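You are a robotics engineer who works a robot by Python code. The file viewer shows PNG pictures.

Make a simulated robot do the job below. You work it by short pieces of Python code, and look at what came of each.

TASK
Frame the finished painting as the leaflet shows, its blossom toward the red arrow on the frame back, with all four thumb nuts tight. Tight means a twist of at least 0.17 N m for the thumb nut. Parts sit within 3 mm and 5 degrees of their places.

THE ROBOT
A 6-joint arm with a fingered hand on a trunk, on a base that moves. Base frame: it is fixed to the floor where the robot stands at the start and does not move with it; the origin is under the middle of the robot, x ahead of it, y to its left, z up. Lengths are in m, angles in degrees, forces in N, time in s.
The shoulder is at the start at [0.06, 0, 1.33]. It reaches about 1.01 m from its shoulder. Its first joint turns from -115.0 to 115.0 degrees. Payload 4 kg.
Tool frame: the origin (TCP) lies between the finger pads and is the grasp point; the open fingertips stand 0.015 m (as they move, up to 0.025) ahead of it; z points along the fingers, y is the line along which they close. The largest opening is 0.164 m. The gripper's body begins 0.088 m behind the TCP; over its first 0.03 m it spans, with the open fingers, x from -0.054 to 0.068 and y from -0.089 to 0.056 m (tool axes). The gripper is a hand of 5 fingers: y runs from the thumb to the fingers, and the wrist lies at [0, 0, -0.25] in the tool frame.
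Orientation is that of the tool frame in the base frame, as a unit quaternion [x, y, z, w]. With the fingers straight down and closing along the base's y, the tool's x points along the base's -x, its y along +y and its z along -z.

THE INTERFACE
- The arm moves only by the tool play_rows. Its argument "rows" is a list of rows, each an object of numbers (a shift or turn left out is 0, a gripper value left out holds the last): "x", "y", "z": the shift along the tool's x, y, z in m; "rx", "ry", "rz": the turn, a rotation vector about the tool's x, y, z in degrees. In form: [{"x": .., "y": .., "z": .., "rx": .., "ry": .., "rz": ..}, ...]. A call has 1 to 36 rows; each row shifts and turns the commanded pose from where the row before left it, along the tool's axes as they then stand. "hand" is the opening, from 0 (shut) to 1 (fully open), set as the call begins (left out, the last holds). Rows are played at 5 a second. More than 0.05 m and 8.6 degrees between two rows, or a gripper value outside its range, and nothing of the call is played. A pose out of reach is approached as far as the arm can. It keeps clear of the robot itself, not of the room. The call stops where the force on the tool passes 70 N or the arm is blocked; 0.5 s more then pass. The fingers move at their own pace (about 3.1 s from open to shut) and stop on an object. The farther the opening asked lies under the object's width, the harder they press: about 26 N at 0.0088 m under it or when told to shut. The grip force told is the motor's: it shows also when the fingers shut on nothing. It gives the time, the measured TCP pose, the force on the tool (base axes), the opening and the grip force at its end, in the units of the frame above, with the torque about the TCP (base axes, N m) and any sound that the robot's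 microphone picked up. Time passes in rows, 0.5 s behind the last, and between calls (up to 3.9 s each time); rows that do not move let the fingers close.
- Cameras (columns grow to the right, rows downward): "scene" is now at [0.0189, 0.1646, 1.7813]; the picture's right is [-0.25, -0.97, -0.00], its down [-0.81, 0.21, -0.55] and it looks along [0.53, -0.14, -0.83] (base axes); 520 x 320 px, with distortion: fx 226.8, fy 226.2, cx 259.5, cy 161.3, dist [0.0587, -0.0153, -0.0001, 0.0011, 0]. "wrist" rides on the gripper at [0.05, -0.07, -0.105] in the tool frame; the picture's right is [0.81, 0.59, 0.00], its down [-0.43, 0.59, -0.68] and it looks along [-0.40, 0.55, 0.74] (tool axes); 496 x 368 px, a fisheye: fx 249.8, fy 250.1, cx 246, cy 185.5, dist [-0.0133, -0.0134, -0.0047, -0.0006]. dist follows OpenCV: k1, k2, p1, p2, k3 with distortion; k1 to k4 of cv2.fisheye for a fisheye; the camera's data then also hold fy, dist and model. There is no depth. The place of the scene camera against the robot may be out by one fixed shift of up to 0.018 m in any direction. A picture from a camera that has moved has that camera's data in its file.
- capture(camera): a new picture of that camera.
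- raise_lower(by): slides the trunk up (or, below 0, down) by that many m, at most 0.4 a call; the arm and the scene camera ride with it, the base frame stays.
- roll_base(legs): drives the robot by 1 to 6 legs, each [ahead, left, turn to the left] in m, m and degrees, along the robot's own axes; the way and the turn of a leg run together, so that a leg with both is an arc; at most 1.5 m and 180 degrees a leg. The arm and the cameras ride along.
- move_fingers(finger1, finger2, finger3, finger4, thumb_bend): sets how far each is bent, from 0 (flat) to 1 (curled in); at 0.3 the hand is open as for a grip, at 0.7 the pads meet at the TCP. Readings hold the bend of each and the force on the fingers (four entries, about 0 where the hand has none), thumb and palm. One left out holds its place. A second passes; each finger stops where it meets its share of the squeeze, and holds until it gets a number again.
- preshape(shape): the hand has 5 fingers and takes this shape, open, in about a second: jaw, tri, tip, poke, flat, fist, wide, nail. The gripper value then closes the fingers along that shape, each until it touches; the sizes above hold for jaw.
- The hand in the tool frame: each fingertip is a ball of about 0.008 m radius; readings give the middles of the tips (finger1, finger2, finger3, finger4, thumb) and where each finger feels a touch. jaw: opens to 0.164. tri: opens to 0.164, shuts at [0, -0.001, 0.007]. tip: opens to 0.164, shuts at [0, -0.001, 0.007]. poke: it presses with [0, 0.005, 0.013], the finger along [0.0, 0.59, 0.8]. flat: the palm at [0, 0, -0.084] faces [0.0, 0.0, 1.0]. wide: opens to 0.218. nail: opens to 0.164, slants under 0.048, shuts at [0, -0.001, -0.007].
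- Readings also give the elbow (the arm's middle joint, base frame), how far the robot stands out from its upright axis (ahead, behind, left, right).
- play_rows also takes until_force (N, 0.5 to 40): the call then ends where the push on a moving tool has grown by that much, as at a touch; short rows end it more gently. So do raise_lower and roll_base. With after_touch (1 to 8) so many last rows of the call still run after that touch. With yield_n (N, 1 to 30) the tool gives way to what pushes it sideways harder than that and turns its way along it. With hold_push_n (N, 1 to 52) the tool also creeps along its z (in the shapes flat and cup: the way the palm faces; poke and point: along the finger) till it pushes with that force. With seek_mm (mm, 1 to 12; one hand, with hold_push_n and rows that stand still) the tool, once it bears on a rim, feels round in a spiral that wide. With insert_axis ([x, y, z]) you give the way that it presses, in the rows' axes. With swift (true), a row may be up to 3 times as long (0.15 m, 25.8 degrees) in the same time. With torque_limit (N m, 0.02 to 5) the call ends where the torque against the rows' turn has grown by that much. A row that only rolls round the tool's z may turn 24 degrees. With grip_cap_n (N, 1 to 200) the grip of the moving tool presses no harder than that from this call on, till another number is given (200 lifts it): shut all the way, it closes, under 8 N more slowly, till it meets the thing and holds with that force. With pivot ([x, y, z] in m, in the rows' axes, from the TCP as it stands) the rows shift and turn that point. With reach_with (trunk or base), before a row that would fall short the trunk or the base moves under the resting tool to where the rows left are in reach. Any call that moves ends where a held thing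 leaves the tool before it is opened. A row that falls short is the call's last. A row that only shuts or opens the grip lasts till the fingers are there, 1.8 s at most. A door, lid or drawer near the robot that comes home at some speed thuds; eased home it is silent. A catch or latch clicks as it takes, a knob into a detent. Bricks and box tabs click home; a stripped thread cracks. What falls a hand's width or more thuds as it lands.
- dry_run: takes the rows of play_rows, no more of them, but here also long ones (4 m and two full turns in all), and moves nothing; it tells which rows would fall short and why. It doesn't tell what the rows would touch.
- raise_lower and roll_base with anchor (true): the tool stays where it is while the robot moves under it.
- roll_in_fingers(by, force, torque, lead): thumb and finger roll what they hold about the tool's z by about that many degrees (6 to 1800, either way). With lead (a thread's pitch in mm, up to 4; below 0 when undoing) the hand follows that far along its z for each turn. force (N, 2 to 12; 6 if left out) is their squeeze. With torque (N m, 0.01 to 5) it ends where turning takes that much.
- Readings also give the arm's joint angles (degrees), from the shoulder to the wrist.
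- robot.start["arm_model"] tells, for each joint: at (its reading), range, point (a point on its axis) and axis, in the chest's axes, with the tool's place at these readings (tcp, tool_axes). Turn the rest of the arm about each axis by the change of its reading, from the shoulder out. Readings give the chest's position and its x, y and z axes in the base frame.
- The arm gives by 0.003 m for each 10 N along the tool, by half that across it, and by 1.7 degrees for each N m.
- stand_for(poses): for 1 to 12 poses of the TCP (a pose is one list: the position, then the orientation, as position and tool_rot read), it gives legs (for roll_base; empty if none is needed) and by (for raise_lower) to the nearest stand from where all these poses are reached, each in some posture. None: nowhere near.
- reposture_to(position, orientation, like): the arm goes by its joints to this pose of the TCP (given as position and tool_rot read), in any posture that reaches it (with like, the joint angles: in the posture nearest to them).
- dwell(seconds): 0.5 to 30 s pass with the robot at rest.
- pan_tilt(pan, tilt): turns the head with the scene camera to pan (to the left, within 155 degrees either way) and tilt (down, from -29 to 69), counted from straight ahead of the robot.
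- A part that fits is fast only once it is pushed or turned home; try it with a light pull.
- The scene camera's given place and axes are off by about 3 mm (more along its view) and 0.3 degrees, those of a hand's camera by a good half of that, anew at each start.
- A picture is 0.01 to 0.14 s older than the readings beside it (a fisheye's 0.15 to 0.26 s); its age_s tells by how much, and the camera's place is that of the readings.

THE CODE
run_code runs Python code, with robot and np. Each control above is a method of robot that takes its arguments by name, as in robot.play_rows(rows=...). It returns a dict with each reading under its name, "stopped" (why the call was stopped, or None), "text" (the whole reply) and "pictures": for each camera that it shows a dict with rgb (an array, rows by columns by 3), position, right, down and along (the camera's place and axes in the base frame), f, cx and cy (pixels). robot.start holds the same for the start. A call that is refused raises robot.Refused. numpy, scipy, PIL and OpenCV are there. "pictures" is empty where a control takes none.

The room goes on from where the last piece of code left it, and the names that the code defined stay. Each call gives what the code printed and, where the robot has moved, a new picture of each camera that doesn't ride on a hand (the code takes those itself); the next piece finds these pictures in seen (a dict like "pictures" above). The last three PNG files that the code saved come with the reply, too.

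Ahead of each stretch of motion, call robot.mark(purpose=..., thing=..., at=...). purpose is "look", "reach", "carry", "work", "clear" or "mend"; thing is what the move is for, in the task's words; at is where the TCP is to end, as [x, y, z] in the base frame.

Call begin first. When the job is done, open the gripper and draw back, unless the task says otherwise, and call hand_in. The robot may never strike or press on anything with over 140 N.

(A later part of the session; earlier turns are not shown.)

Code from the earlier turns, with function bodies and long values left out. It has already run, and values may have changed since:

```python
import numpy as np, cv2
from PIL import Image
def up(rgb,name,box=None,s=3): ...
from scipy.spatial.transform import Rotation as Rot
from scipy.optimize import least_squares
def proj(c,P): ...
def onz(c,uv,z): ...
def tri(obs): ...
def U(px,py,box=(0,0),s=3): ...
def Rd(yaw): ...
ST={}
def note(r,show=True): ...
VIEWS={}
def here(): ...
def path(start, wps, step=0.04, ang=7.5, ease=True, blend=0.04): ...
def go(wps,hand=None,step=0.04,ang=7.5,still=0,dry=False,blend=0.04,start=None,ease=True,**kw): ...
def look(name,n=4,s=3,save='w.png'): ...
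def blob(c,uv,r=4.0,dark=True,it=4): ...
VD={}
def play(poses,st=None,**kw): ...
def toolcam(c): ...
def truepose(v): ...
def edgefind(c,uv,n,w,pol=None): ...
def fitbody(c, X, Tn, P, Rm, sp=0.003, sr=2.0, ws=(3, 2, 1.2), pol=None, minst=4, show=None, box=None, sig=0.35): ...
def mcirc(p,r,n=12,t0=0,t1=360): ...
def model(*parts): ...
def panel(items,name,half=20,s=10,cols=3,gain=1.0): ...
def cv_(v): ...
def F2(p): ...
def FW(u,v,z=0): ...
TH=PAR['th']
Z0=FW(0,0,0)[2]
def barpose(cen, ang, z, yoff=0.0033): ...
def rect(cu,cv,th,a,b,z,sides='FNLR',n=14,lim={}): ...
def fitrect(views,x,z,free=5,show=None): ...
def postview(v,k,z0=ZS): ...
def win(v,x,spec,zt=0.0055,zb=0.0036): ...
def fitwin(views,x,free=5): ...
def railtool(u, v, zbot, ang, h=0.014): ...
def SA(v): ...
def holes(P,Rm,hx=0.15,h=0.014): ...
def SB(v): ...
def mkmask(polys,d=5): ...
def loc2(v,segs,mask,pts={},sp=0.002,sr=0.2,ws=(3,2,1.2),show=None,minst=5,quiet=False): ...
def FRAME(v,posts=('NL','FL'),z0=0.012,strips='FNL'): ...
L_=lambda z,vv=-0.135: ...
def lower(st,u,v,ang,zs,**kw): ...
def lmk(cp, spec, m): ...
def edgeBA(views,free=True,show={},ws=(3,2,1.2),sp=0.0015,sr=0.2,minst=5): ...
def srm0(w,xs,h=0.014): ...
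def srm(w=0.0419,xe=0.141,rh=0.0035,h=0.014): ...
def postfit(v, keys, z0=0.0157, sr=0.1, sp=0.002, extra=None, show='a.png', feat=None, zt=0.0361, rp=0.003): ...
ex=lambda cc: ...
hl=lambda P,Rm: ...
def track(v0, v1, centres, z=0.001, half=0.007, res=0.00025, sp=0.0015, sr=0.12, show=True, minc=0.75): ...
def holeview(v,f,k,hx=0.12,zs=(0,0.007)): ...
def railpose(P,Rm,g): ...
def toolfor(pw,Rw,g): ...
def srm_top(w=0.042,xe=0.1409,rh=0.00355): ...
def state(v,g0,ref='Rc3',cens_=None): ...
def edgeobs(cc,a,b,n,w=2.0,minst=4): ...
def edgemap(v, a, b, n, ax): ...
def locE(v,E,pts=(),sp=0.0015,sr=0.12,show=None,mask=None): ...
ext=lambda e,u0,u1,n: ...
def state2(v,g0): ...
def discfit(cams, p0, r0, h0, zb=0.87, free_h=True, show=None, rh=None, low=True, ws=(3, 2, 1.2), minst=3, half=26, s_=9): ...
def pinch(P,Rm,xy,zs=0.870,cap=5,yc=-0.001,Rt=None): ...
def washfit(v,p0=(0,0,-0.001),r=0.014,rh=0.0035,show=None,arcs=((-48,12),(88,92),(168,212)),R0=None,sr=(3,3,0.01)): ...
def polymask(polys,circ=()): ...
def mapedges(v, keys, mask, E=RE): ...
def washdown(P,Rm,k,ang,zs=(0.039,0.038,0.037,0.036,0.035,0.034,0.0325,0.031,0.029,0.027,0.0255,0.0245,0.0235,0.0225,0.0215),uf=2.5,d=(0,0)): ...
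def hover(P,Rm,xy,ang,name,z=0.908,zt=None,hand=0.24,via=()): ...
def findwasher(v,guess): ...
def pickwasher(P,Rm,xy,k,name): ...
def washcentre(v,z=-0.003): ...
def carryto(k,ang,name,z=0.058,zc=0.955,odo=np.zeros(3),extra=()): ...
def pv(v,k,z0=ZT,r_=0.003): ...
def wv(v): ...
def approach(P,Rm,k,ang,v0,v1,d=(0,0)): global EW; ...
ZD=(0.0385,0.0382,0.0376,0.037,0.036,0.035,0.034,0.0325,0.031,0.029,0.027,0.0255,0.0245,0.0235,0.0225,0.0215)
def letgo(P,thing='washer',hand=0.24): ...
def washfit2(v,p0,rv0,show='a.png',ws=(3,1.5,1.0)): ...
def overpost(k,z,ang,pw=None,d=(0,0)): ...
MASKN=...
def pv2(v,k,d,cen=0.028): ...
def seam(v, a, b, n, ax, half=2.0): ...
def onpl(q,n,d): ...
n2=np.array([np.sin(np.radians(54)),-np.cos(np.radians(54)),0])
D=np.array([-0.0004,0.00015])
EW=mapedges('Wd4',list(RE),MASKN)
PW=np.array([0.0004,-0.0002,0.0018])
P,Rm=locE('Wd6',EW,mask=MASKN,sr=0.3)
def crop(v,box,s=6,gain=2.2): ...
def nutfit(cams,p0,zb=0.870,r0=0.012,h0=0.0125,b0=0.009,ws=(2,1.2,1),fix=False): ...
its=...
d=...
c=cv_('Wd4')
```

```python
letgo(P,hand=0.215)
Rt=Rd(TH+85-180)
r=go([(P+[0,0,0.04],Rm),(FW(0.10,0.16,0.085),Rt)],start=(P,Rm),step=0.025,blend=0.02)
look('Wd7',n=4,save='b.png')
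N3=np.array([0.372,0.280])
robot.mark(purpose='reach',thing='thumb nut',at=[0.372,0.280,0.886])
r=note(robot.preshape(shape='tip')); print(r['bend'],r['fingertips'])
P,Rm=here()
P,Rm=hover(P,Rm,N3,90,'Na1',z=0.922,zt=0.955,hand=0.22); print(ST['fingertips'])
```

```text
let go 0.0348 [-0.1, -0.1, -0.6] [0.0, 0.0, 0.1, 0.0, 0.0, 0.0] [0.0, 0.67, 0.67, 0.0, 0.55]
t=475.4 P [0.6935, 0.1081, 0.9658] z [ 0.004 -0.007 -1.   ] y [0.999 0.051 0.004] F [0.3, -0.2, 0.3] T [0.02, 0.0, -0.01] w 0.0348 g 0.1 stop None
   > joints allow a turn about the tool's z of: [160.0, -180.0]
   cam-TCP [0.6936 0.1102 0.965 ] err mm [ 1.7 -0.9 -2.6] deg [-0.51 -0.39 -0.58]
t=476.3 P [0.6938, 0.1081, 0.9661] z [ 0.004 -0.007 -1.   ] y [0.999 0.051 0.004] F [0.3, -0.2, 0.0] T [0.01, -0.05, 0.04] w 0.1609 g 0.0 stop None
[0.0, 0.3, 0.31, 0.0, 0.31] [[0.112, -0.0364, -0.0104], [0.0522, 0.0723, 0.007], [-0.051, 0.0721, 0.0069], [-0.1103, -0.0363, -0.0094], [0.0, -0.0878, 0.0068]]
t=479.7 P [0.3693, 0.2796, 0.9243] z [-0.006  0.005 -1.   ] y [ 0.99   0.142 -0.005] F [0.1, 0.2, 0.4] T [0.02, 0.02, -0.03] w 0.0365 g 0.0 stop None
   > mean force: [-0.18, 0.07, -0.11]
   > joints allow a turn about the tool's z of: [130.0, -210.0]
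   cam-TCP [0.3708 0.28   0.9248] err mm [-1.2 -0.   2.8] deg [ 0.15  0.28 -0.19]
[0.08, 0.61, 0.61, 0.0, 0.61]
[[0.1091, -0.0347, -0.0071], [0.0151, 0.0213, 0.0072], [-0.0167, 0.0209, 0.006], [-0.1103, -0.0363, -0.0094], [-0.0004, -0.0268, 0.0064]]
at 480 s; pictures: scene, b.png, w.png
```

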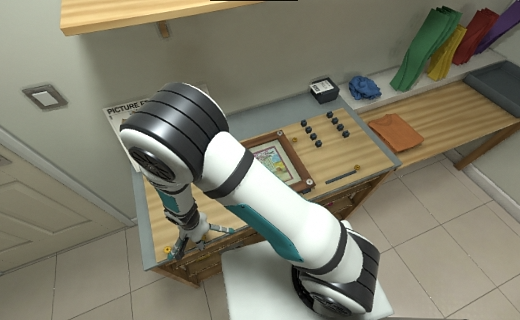

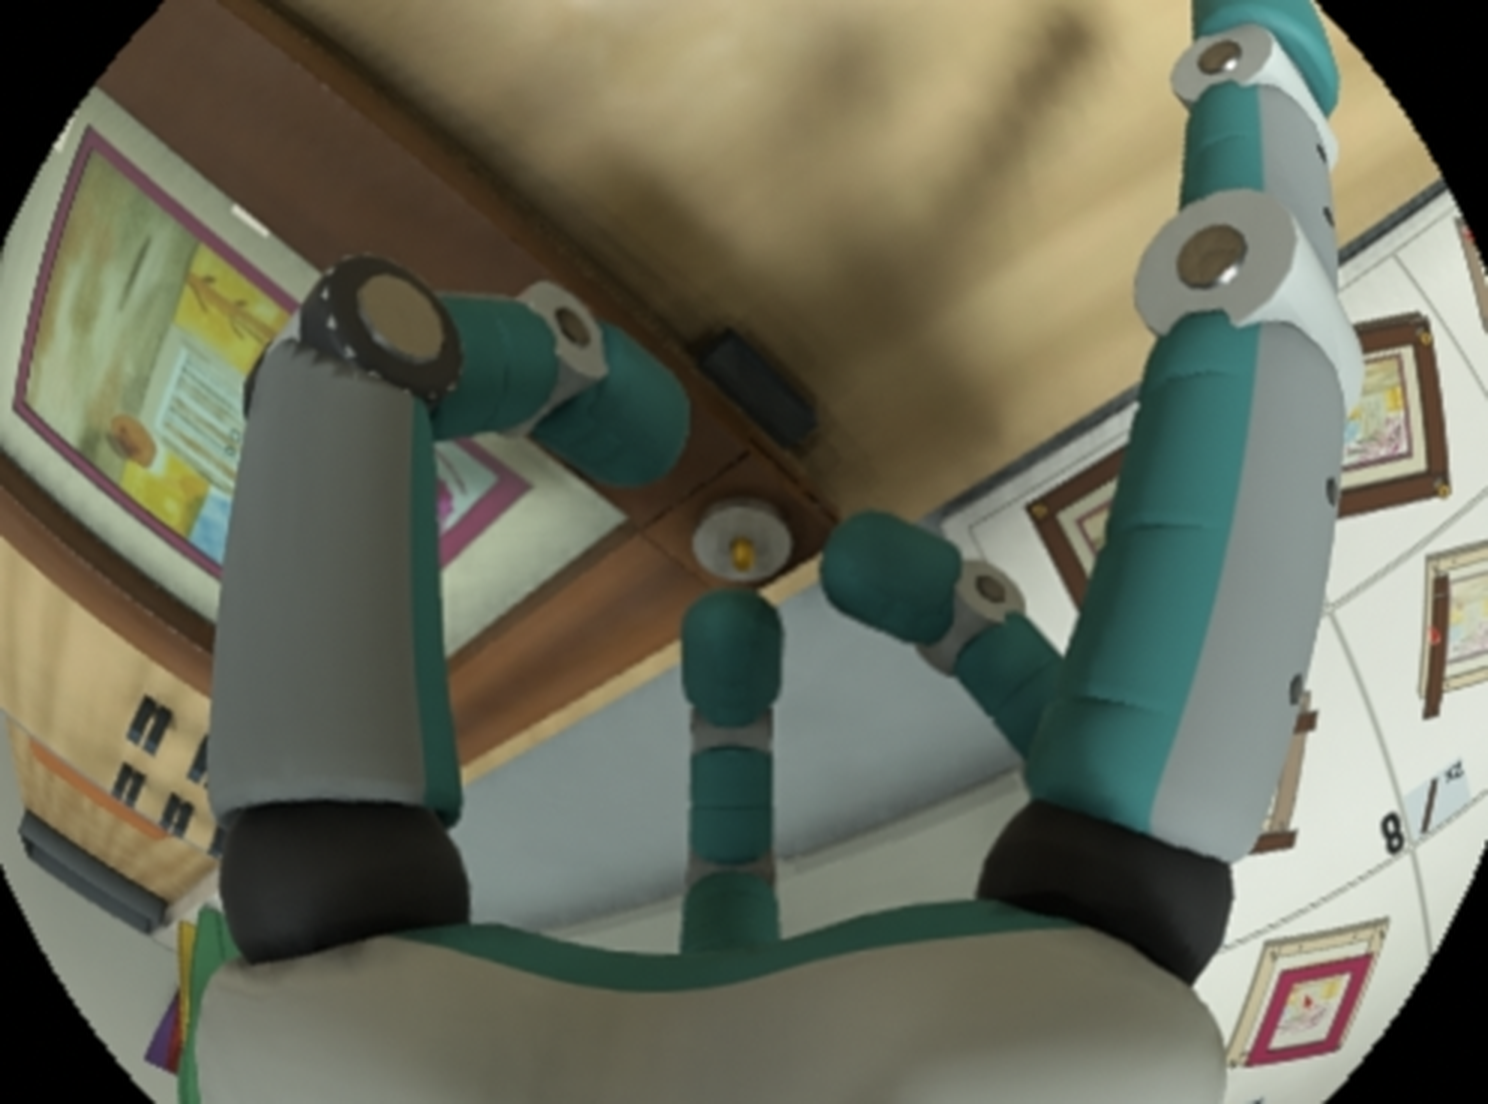

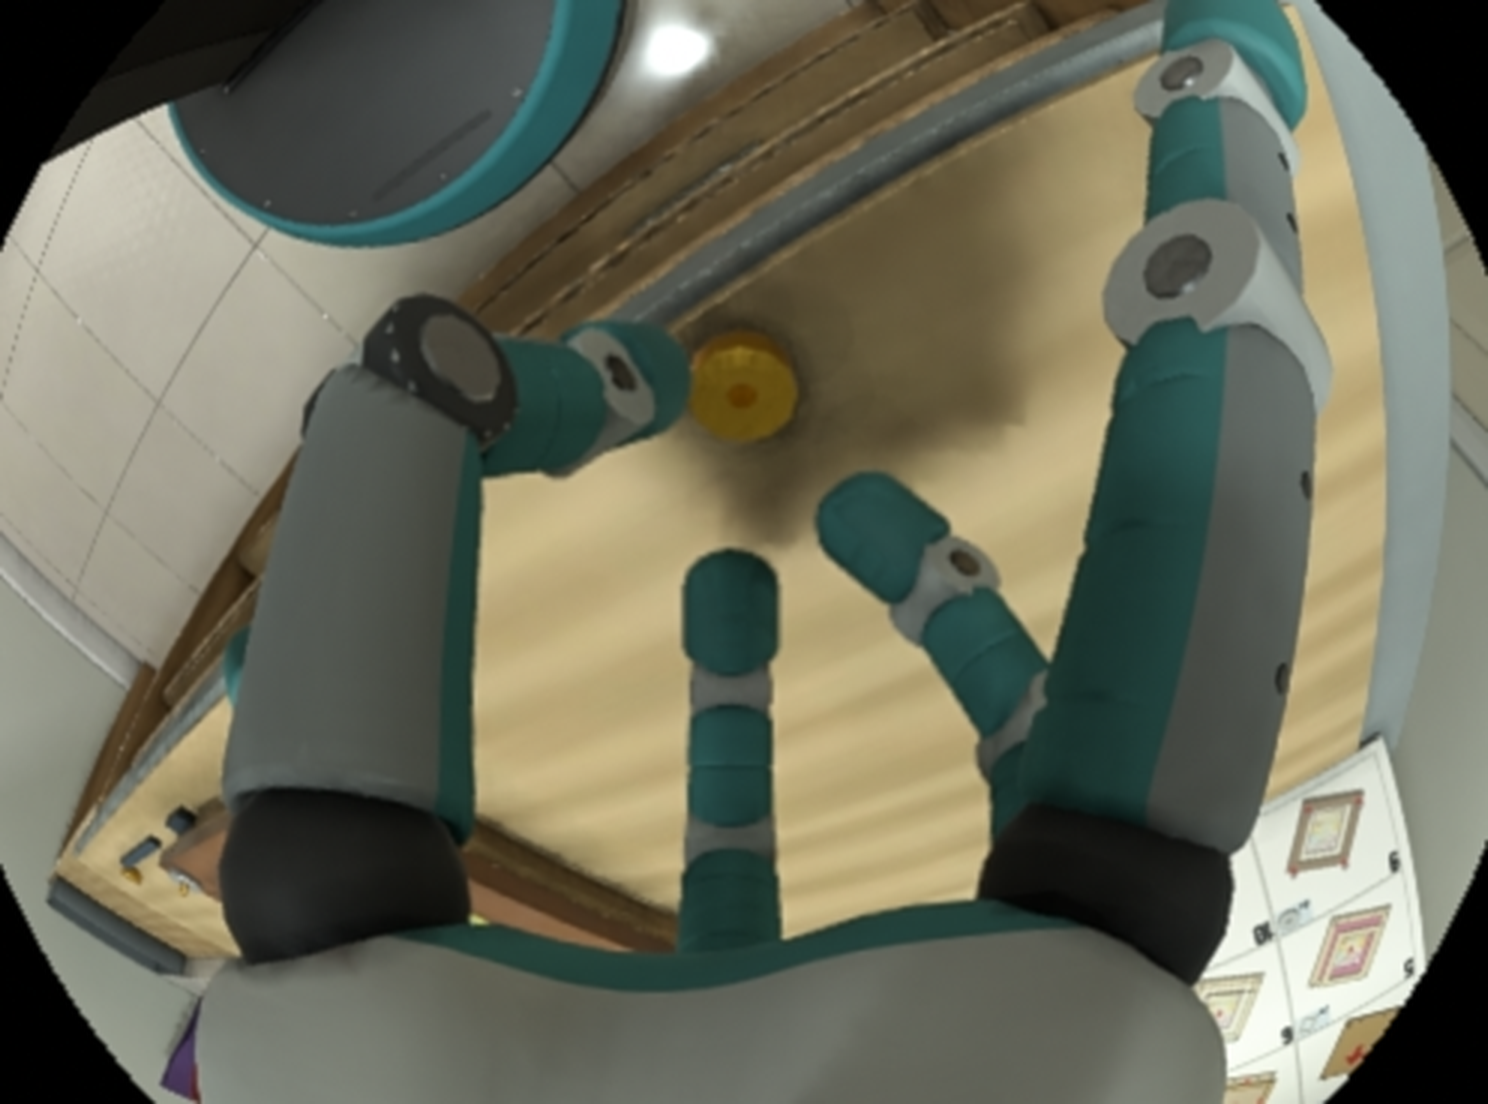

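```python
c=cv_('Na1'); p0=onz(c,U(740,396),0.880); print(p0)
x,items=nutfit([c],p0,h0=0.010,b0=0.009)
panel(items,'a.png',half=30,s=12,cols=1)
up(c['rgb'],'w.png')
```

```text
[0.3742 0.2801 0.88  ]
xy [0.3742 0.2805] frame [-190.   373.2] dia 25.0 h 10.0 band 8.6 med 0.15
at 480 s; pictures: a.png, w.png
```

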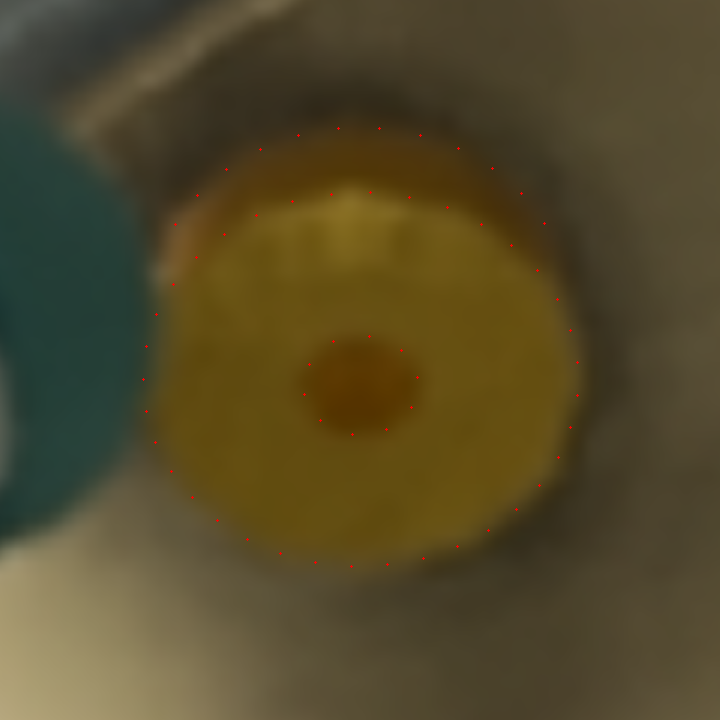

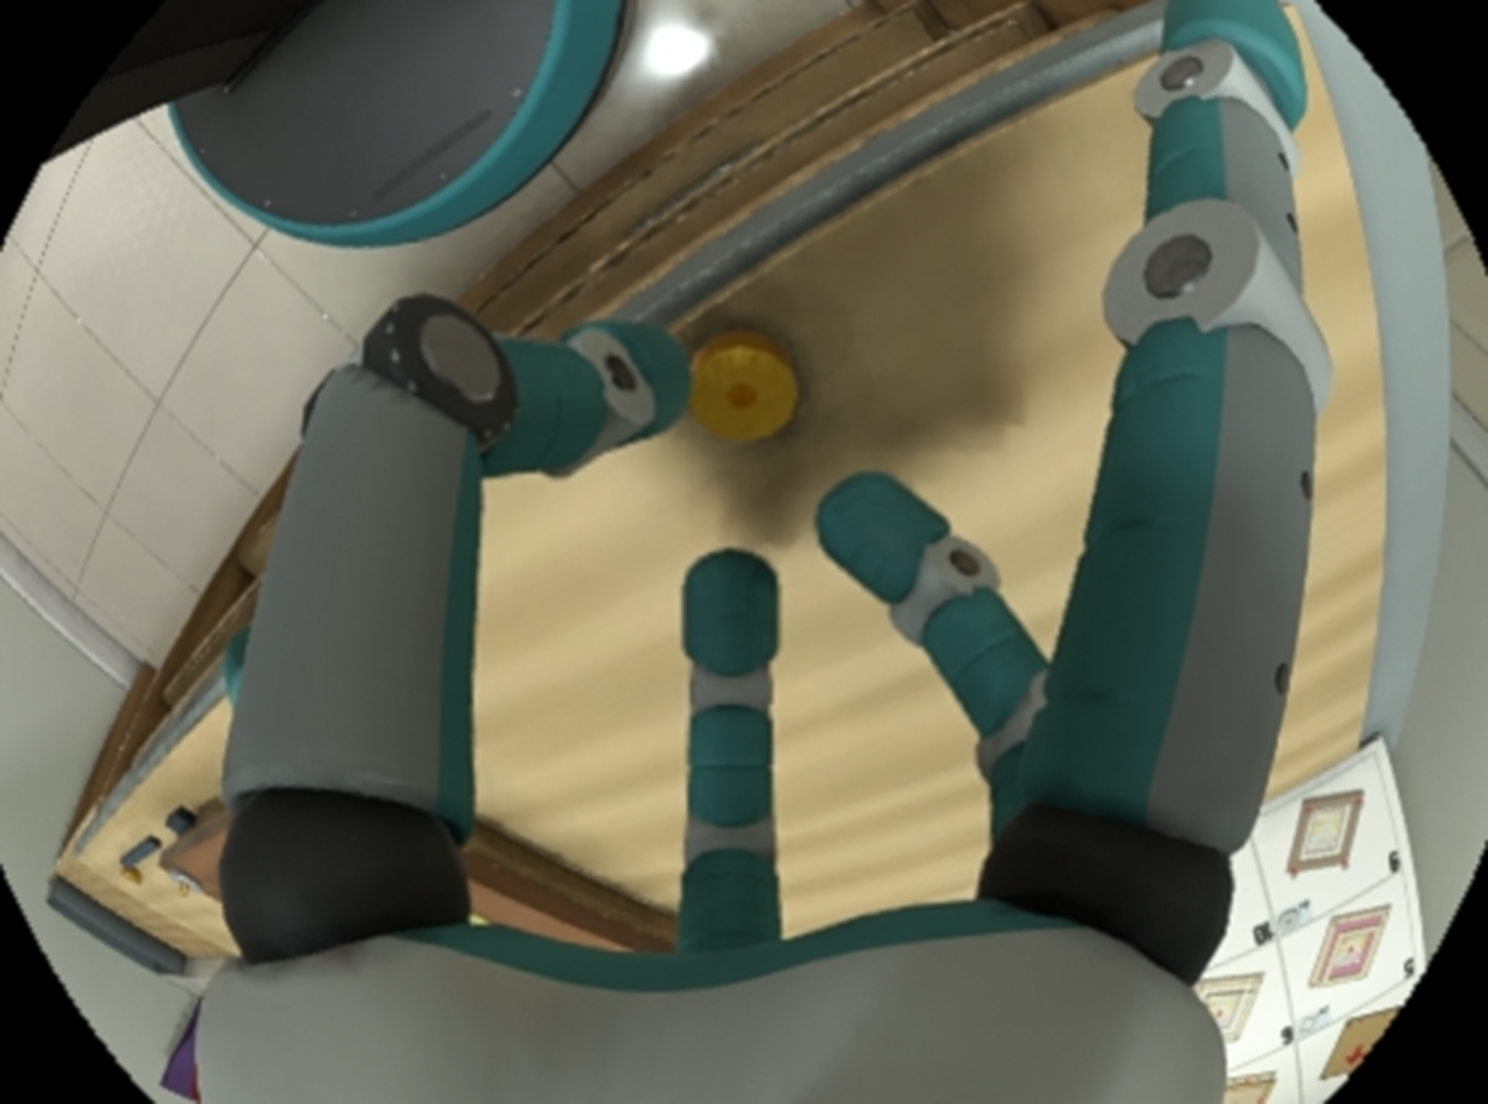

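```python
NUT={'n3':np.array([0.3742,0.2805]),'n4':FW(-0.187,0.5,0)[:2],'n1':FW(0.105,-0.186,0)[:2],'n2':FW(-0.156,-0.372,0)[:2]}
L=[]
for v in VIEWS:
    try: cc=cv_(v)
    except Exception as e: continue
    for k,p in NUT.items():
        X=np.r_[p,0.876]; d=X-cc['position']; dist=np.linalg.norm(d)
        if d@cc['along']/dist<0.5 or dist>0.26: continue
        uv=proj(cc,X)[0]
        if not(10<uv[0]<486 and 10<uv[1]<300): continue
        px=cc['rgb'][int(round(uv[1])),int(round(uv[0]))].astype(float)
        if px[0]>1.05*px[1] and px[2]<0.45*px[0]: L.append((v,k,dist,np.degrees(np.arcsin(-d[2]/dist))))
for l in L: print(l[0],l[1],'%.3f %.0f'%l[2:])
L.sort(key=lambda l:l[3])
panel([(l[0]+' '+l[1]+' %.0f'%l[3],cv_(l[0]),np.r_[NUT[l[1]],0.876],[]) for l in L[:12]],'a.png',half=22,s=8,cols=4,gain=1.2)
```

```text
Sb2 n3 0.172 42
Sb3 n3 0.172 42
L2a n4 0.259 33
L2c n1 0.251 49
L2d n1 0.236 44
L2e n1 0.227 41
L2f_ n1 0.211 36
Ra1 n1 0.258 34
Ra1 n2 0.179 53
Ra2 n1 0.244 28
Ra5 n1 0.216 44
Ra6 n1 0.211 43
Ra7 n1 0.209 40
Rc1 n3 0.240 37
Rc2 n3 0.225 31
Rd2 n2 0.161 46
Wa1 n2 0.159 61
Wc4 n1 0.180 52
Wc5 n1 0.180 52
Wc6 n1 0.241 63
Wc7 n1 0.176 60
Wc9 n1 0.160 57
Wc10 n1 0.177 60
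Na1 n3 0.177 61
at 480 s; pictures: a.png
```

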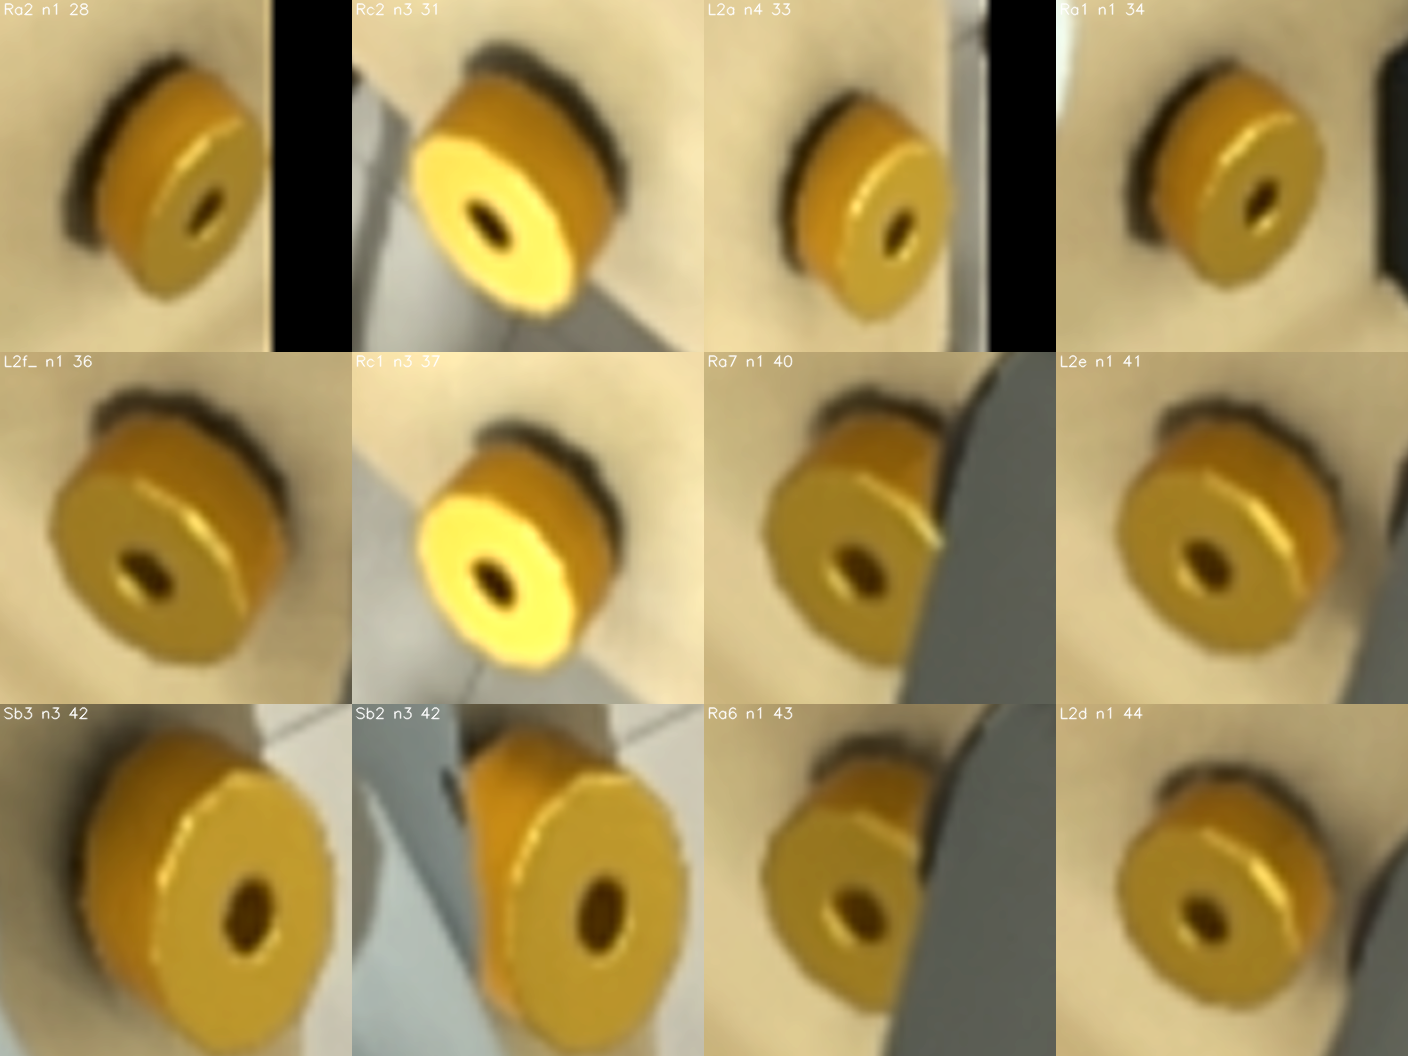

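```python
def holepx(v,p,h):
    cc=cv_(v); uv=proj(cc,np.r_[p,0.87+h])[0]; return cc,blob(cc,uv,r=4.5)
for k,vs in (('n1',['L2c','L2d','L2e','L2f_','Ra1','Ra2','Ra5','Ra7','Wc4','Wc6','Wc7','Wc9','Wc10']),('n3',['Sb2','Sb3','Rc1','Rc2','Na1']),('n2',['Ra1','Rd2','Wa1'])):
    obs=[holepx(v,NUT[k],0.011) for v in vs]
    print(k,[ (v,np.round(VD.get(v,np.zeros(6))[:3]*1e3,1).tolist()) for v in vs])
    print(tri(obs))
    for v,(cc,uv) in zip(vs,obs): print('  ',v,[(F2(onz(cc,uv,0.87+h))[:2]*1e3).round(1).tolist() for h in (0.009,0.012,0.015)])
x,items=nutfit([cv_(v) for v in ['L2e','L2f_','Ra1','Ra2','Wc9','Wc10']],NUT['n1'],h0=0.012,b0=0.009,ws=(3,2,1.2,1))
panel(items,'a.png',half=22,s=9,cols=3,gain=1.2)
```

```text
n1 [('L2c', [0.7, 0.5, 0.5]), ('L2d', [0.1, 0.8, 0.5]), ('L2e', [0.0, 0.0, 0.0]), ('L2f_', [0.0, 0.0, 0.0]), ('Ra1', [0.0, 0.0, 0.0]), ('Ra2', [0.0, 0.0, 0.0]), ('Ra5', [-0.5, 2.0, 0.0]), ('Ra7', [-1.3, 1.4, -0.2]), ('Wc4', [0.4, -0.1, -2.4]), ('Wc6', [-0.5, 1.1, 1.3]), ('Wc7', [-0.9, -0.5, 0.3]), ('Wc9', [0.6, -0.8, -0.3]), ('Wc10', [-0.8, -0.0, -0.4])]
(array([ 0.7463, -0.2298,  0.882 ]), [0.001, 0.0009, 0.0003, 0.0006, 0.0005, 0.0003, 0.0008, 0.0008, 0.0012, 0.0019, 0.002, 0.0062, 0.0011])
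   L2c [[108.8, -185.9], [106.0, -185.9], [103.3, -185.9]]
   L2d [[109.5, -185.5], [106.2, -185.5], [102.9, -185.5]]
   L2e [[108.7, -185.6], [105.1, -185.6], [101.5, -185.6]]
   L2f_ [[110.1, -185.6], [105.8, -185.6], [101.5, -185.7]]
   Ra1 [[108.2, -183.3], [104.2, -185.7], [100.2, -188.1]]
   Ra2 [[109.9, -182.6], [104.9, -185.7], [99.9, -188.8]]
   Ra5 [[107.3, -184.7], [104.1, -184.6], [100.9, -184.6]]
   Ra7 [[108.2, -184.6], [104.5, -184.5], [100.7, -184.5]]
   Wc4 [[105.6, -188.8], [104.6, -186.6], [103.7, -184.4]]
   Wc6 [[103.9, -187.8], [103.4, -186.3], [103.0, -184.8]]
   Wc7 [[104.5, -189.1], [104.1, -187.3], [103.7, -185.5]]
   Wc9 [[108.0, -180.7], [107.5, -178.9], [107.0, -177.1]]
   Wc10 [[104.7, -188.0], [104.3, -186.2], [104.0, -184.4]]
n3 [('Sb2', [0.0, 0.0, 0.0]), ('Sb3', [0.0, 0.0, 0.0]), ('Rc1', [-1.9, -1.2, -0.7]), ('Rc2', [0.0, 0.0, 0.0]), ('Na1', [0.0, 0.0, 0.0])]
(array([0.3724, 0.2805, 0.8834]), [0.0003, 0.0003, 0.001, 0.0007, 0.0008])
   Sb2 [[-196.0, 377.2], [-193.4, 374.6], [-190.8, 372.1]]
   Sb3 [[-196.0, 377.2], [-193.4, 374.7], [-190.7, 372.1]]
   Rc1 [[-198.3, 373.5], [-194.1, 372.8], [-189.8, 372.2]]
   Rc2 [[-198.6, 375.0], [-193.2, 374.2], [-187.8, 373.4]]
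   Na1 [[-189.3, 372.6], [-190.7, 373.6], [-192.1, 374.6]]
n2 [('Ra1', [0.0, 0.0, 0.0]), ('Rd2', [0.0, 0.0, 0.0]), ('Wa1', [0.0, 0.0, 0.0])]
(array([ 0.5153, -0.4536,  0.8842]), [0.0003, 0.0005, 0.0006])
   Ra1 [[-158.3, -376.5], [-156.6, -374.7], [-154.9, -373.0]]
   Rd2 [[-156.0, -379.7], [-155.8, -376.6], [-155.6, -373.5]]
   Wa1 [[-153.6, -372.3], [-155.2, -372.9], [-156.8, -373.4]]
xy [ 0.7458 -0.2309] frame [ 104.3 -186.2] dia 24.8 h 12.6 band 11.6 med 0.39
at 480 s; pictures: a.png
```

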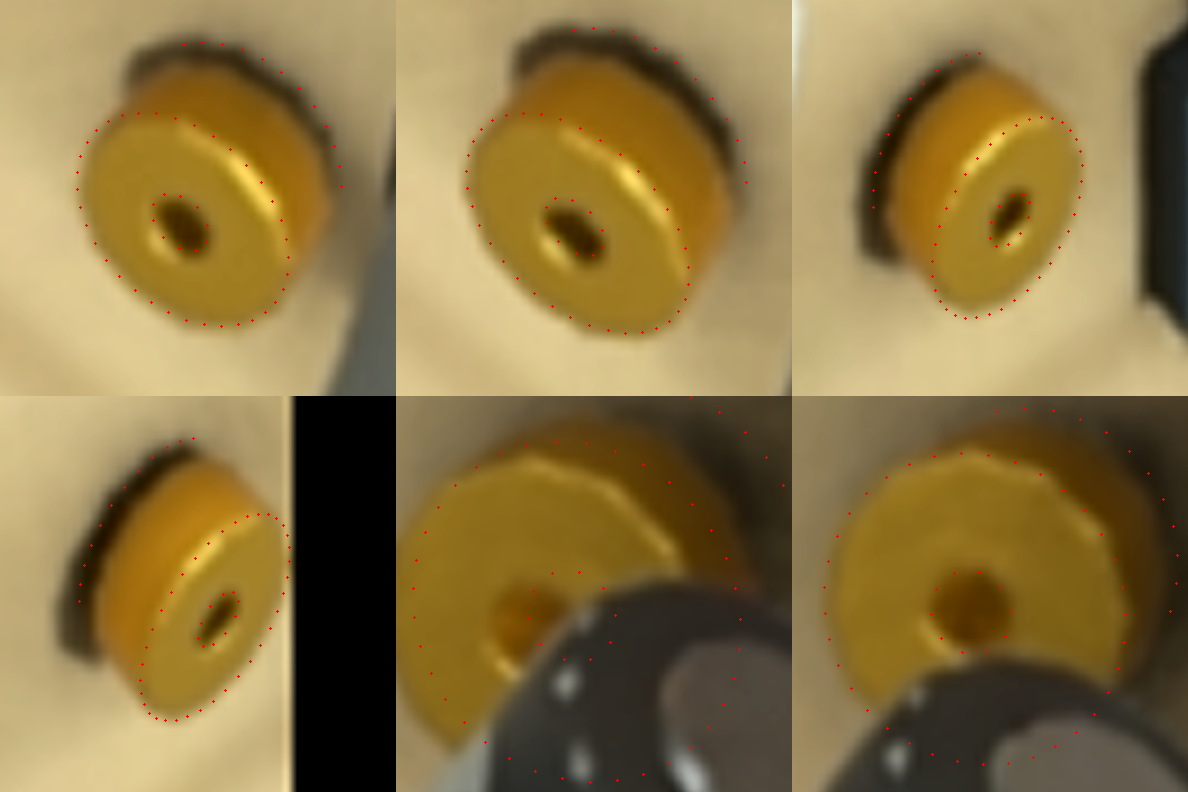

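```python
HN=0.013
x,items=nutfit([cv_('Na1')],p0,h0=HN,b0=0.009)
P,Rm=truepose('Na1'); Rt=Rd(TH+90-180); T=np.r_[x[:2],0.8860]-Rt@[0,-0.001,0]
robot.mark(purpose='reach',thing='thumb nut',at=[float(a) for a in T])
wps=[(T+[0,0,0.018],Rt),(T+[0,0,0.004],Rt)]
poses=path((P,Rm),wps,0.008,2,False,0.004)+[(T+[0,0,z],Rt) for z in (0.002,0.0008,0)]
r=play(poses,(P,Rm),until_force=3,still=1); print(r['fingertips'],r['finger forces'])
look('Na2',n=6); VD['Na2']=np.zeros(6); P,Rm=truepose('Na2'); print(P,T)
x2,items=nutfit([cv_('Na2')],x,h0=HN,b0=0.009,ws=(3,2,1.2,1)); print('in tool',Rm.T@(np.r_[x2[:2],0.87]-P))
x3,items2=nutfit([cv_('Na1'),cv_('Na2')],x,h0=HN,b0=0.009,ws=(3,2,1.2,1))
panel(items+items2,'a.png',half=32,s=7,cols=3,gain=1.6)
```

```text
xy [0.3727 0.2814] frame [-191.4  374.3] dia 24.5 h 13.0 band -0.1 med 0.22
t=482.1 P [0.3727, 0.281, 0.8867] z [ 0.001  0.002 -1.   ] y [0.988 0.152 0.002] F [0.3, -0.1, -0.6] T [0.02, -0.03, -0.01] w 0.0365 g 0.1 stop None
   > joints allow a turn about the tool's z of: [130.0, -210.0]
   cam-TCP [0.3741 0.2817 0.8857] yaw -81.41
[[0.1091, -0.0347, -0.0071], [0.0151, 0.0213, 0.0072], [-0.0167, 0.0209, 0.006], [-0.1126, -0.0371, -0.0102], [-0.0004, -0.0268, 0.0064]] [0.0, 0.0, 0.1, 0.1, 0.1, 0.0]
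[0.3741 0.2817 0.8857] [0.3737 0.2815 0.886 ]
xy [0.3727 0.2822] frame [-191.2  375.1] dia 24.7 h 13.0 band 8.9 med 0.18
in tool [ 0.0008 -0.0014  0.0157]
xy [0.3741 0.2812] frame [-190.   373.9] dia 25.1 h 10.7 band 9.1 med 0.37
at 482 s; pictures: scene, w.png, a.png
```

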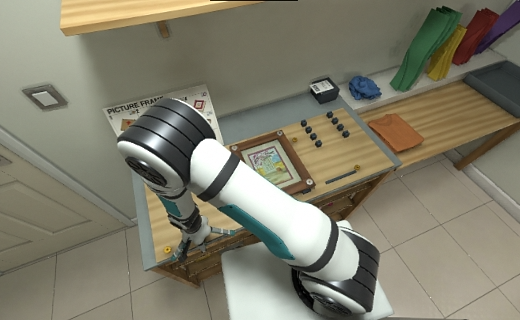

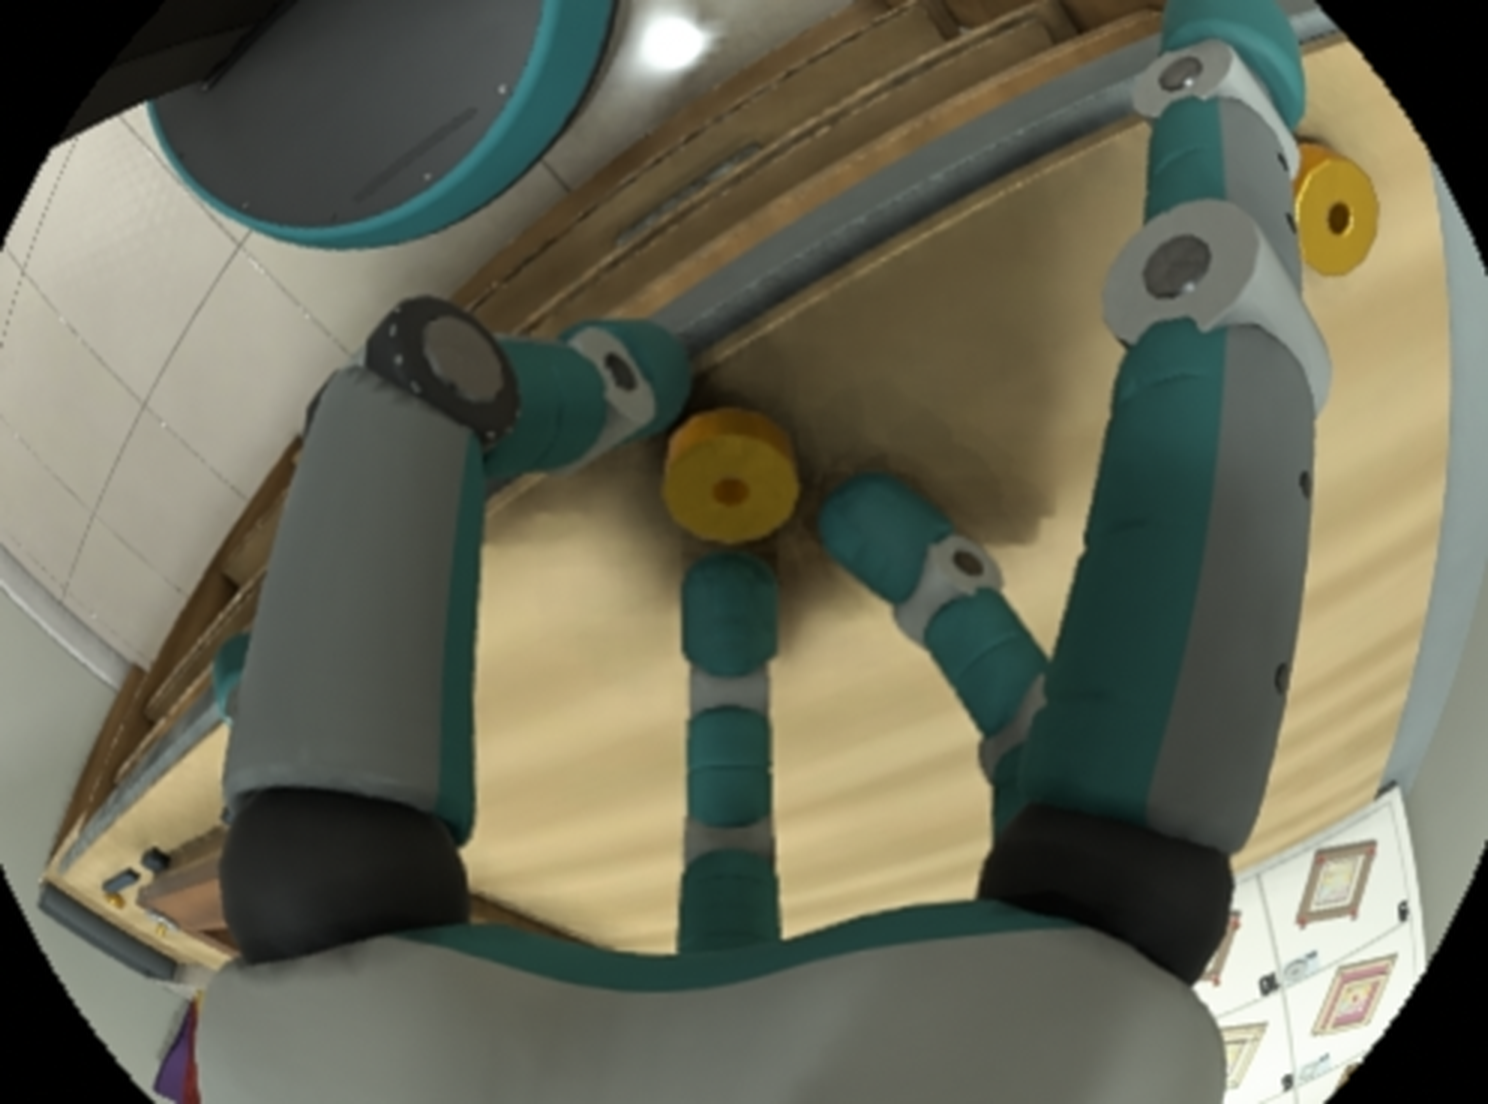

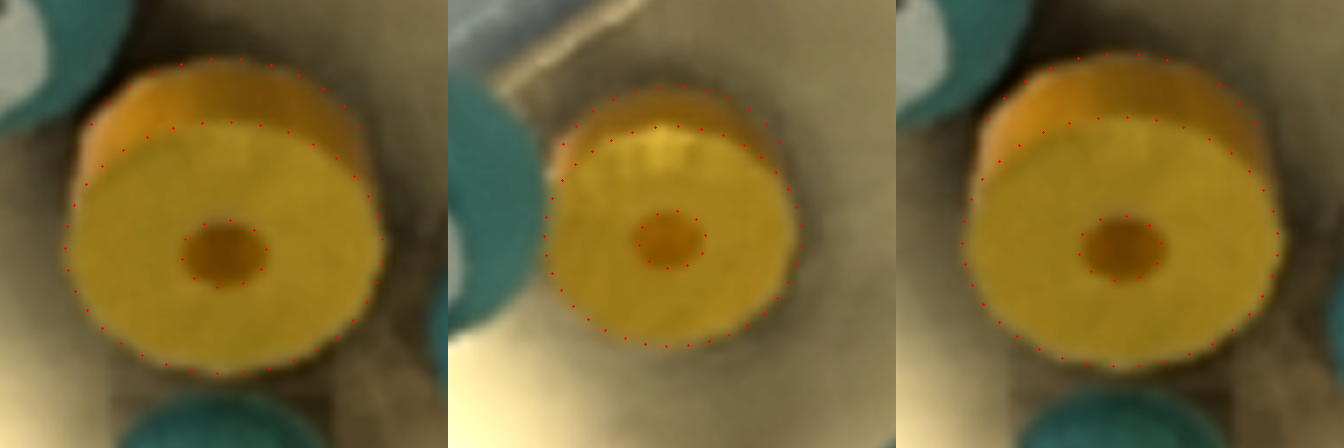

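```python
r=note(robot.play_rows(rows=[dict(x=0.0)]*4,hand=0.0,grip_cap_n=9)); print(r['bend'],r['finger forces'],r['fingertips'])
look('Na3',n=6); VD['Na3']=np.zeros(6)
def nutinhand(v,z=0.0025,show='a.png',p0=(0,-0.001),free=False):
    tc=toolcam(VIEWS[v]); d=tc['position'][:2]; az=np.degrees(np.arctan2(d[1],d[0]))
    parts=[mcirc((0,0,0),0.01225,40),mcirc((0,0,0.009),0.01225,12,az-45,az+55),mcirc((0,0,0),0.0033,12)]
    X,Tn=model(*parts)
    g=fitbody(tc,X,Tn,np.r_[p0,z],np.eye(3),sp=[.003,.003,.002 if free else 1e-5],sr=[5,5,0.01] if free else [0.01]*3,ws=(4,2.5,1.5,1.0),minst=2.5)
    print('nut top in tool',(g[0]*1e3).round(2),'tilt',np.degrees(Rot.from_matrix(g[1]).as_rotvec()).round(1))
    if show: panel([(v,tc,g[0],[(X@g[1].T+g[0],(255,0,0))]),(v,tc,g[0],[])],show,half=34,s=10,cols=2,gain=1.5)
    return g
g=nutinhand('Na2',free=True,show=None); g=nutinhand('Na3',free=True,show=None); g=nutinhand('Na3')
```

```text
t=484.1 P [0.3727, 0.281, 0.8866] z [ 0.001  0.002 -1.   ] y [0.988 0.152 0.002] F [0.3, 0.2, -0.4] T [0.01, 0.03, 0.0] w 0.0197 g 8.6 stop None
   > mean force: [-0.09, -0.16, 0.13]
   > touch: [-, [0.0077, 0.011, 0.007], [-0.0078, 0.0099, 0.0068], -, [0.0004, -0.0109, 0.0064]]
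   > joints allow a turn about the tool's z of: [130.0, -210.0]
[0.2, 0.65, 0.65, 0.19, 0.66] [0.0, 6.3, 4.2, 0.0, 8.5, 0.1] [[0.096, -0.0316, 0.003], [0.0107, 0.0153, 0.0071], [-0.0113, 0.0154, 0.0061], [-0.0967, -0.0327, 0.002], [0.0001, -0.0166, 0.007]]
fit n=64/64 med|e| 0.16 px; P [ 0.001  -0.0016  0.0022] rot [ 0.18 -0.49 -0.  ] sd mm [0.16 0.22 0.38] deg [0.63 0.62 0.01]
nut top in tool [ 1.01 -1.59  2.2 ] tilt [ 0.2 -0.5 -0. ]
fit n=62/64 med|e| 0.19 px; P [-0.0001  0.001   0.0029] rot [ 0.68 -2.45 -0.  ] sd mm [0.18 0.26 0.42] deg [0.7  0.73 0.01]
nut top in tool [-0.13  1.03  2.86] tilt [ 0.7 -2.5 -0. ]
fit n=63/64 med|e| 0.31 px; P [-0.      0.0008  0.0025] rot [ 0. -0.  0.] sd mm [0.06 0.06 0.01] deg [0.01 0.01 0.01]
nut top in tool [-0.03  0.78  2.5 ] tilt [ 0. -0.  0.]
at 484 s; pictures: scene, w.png, a.png
```

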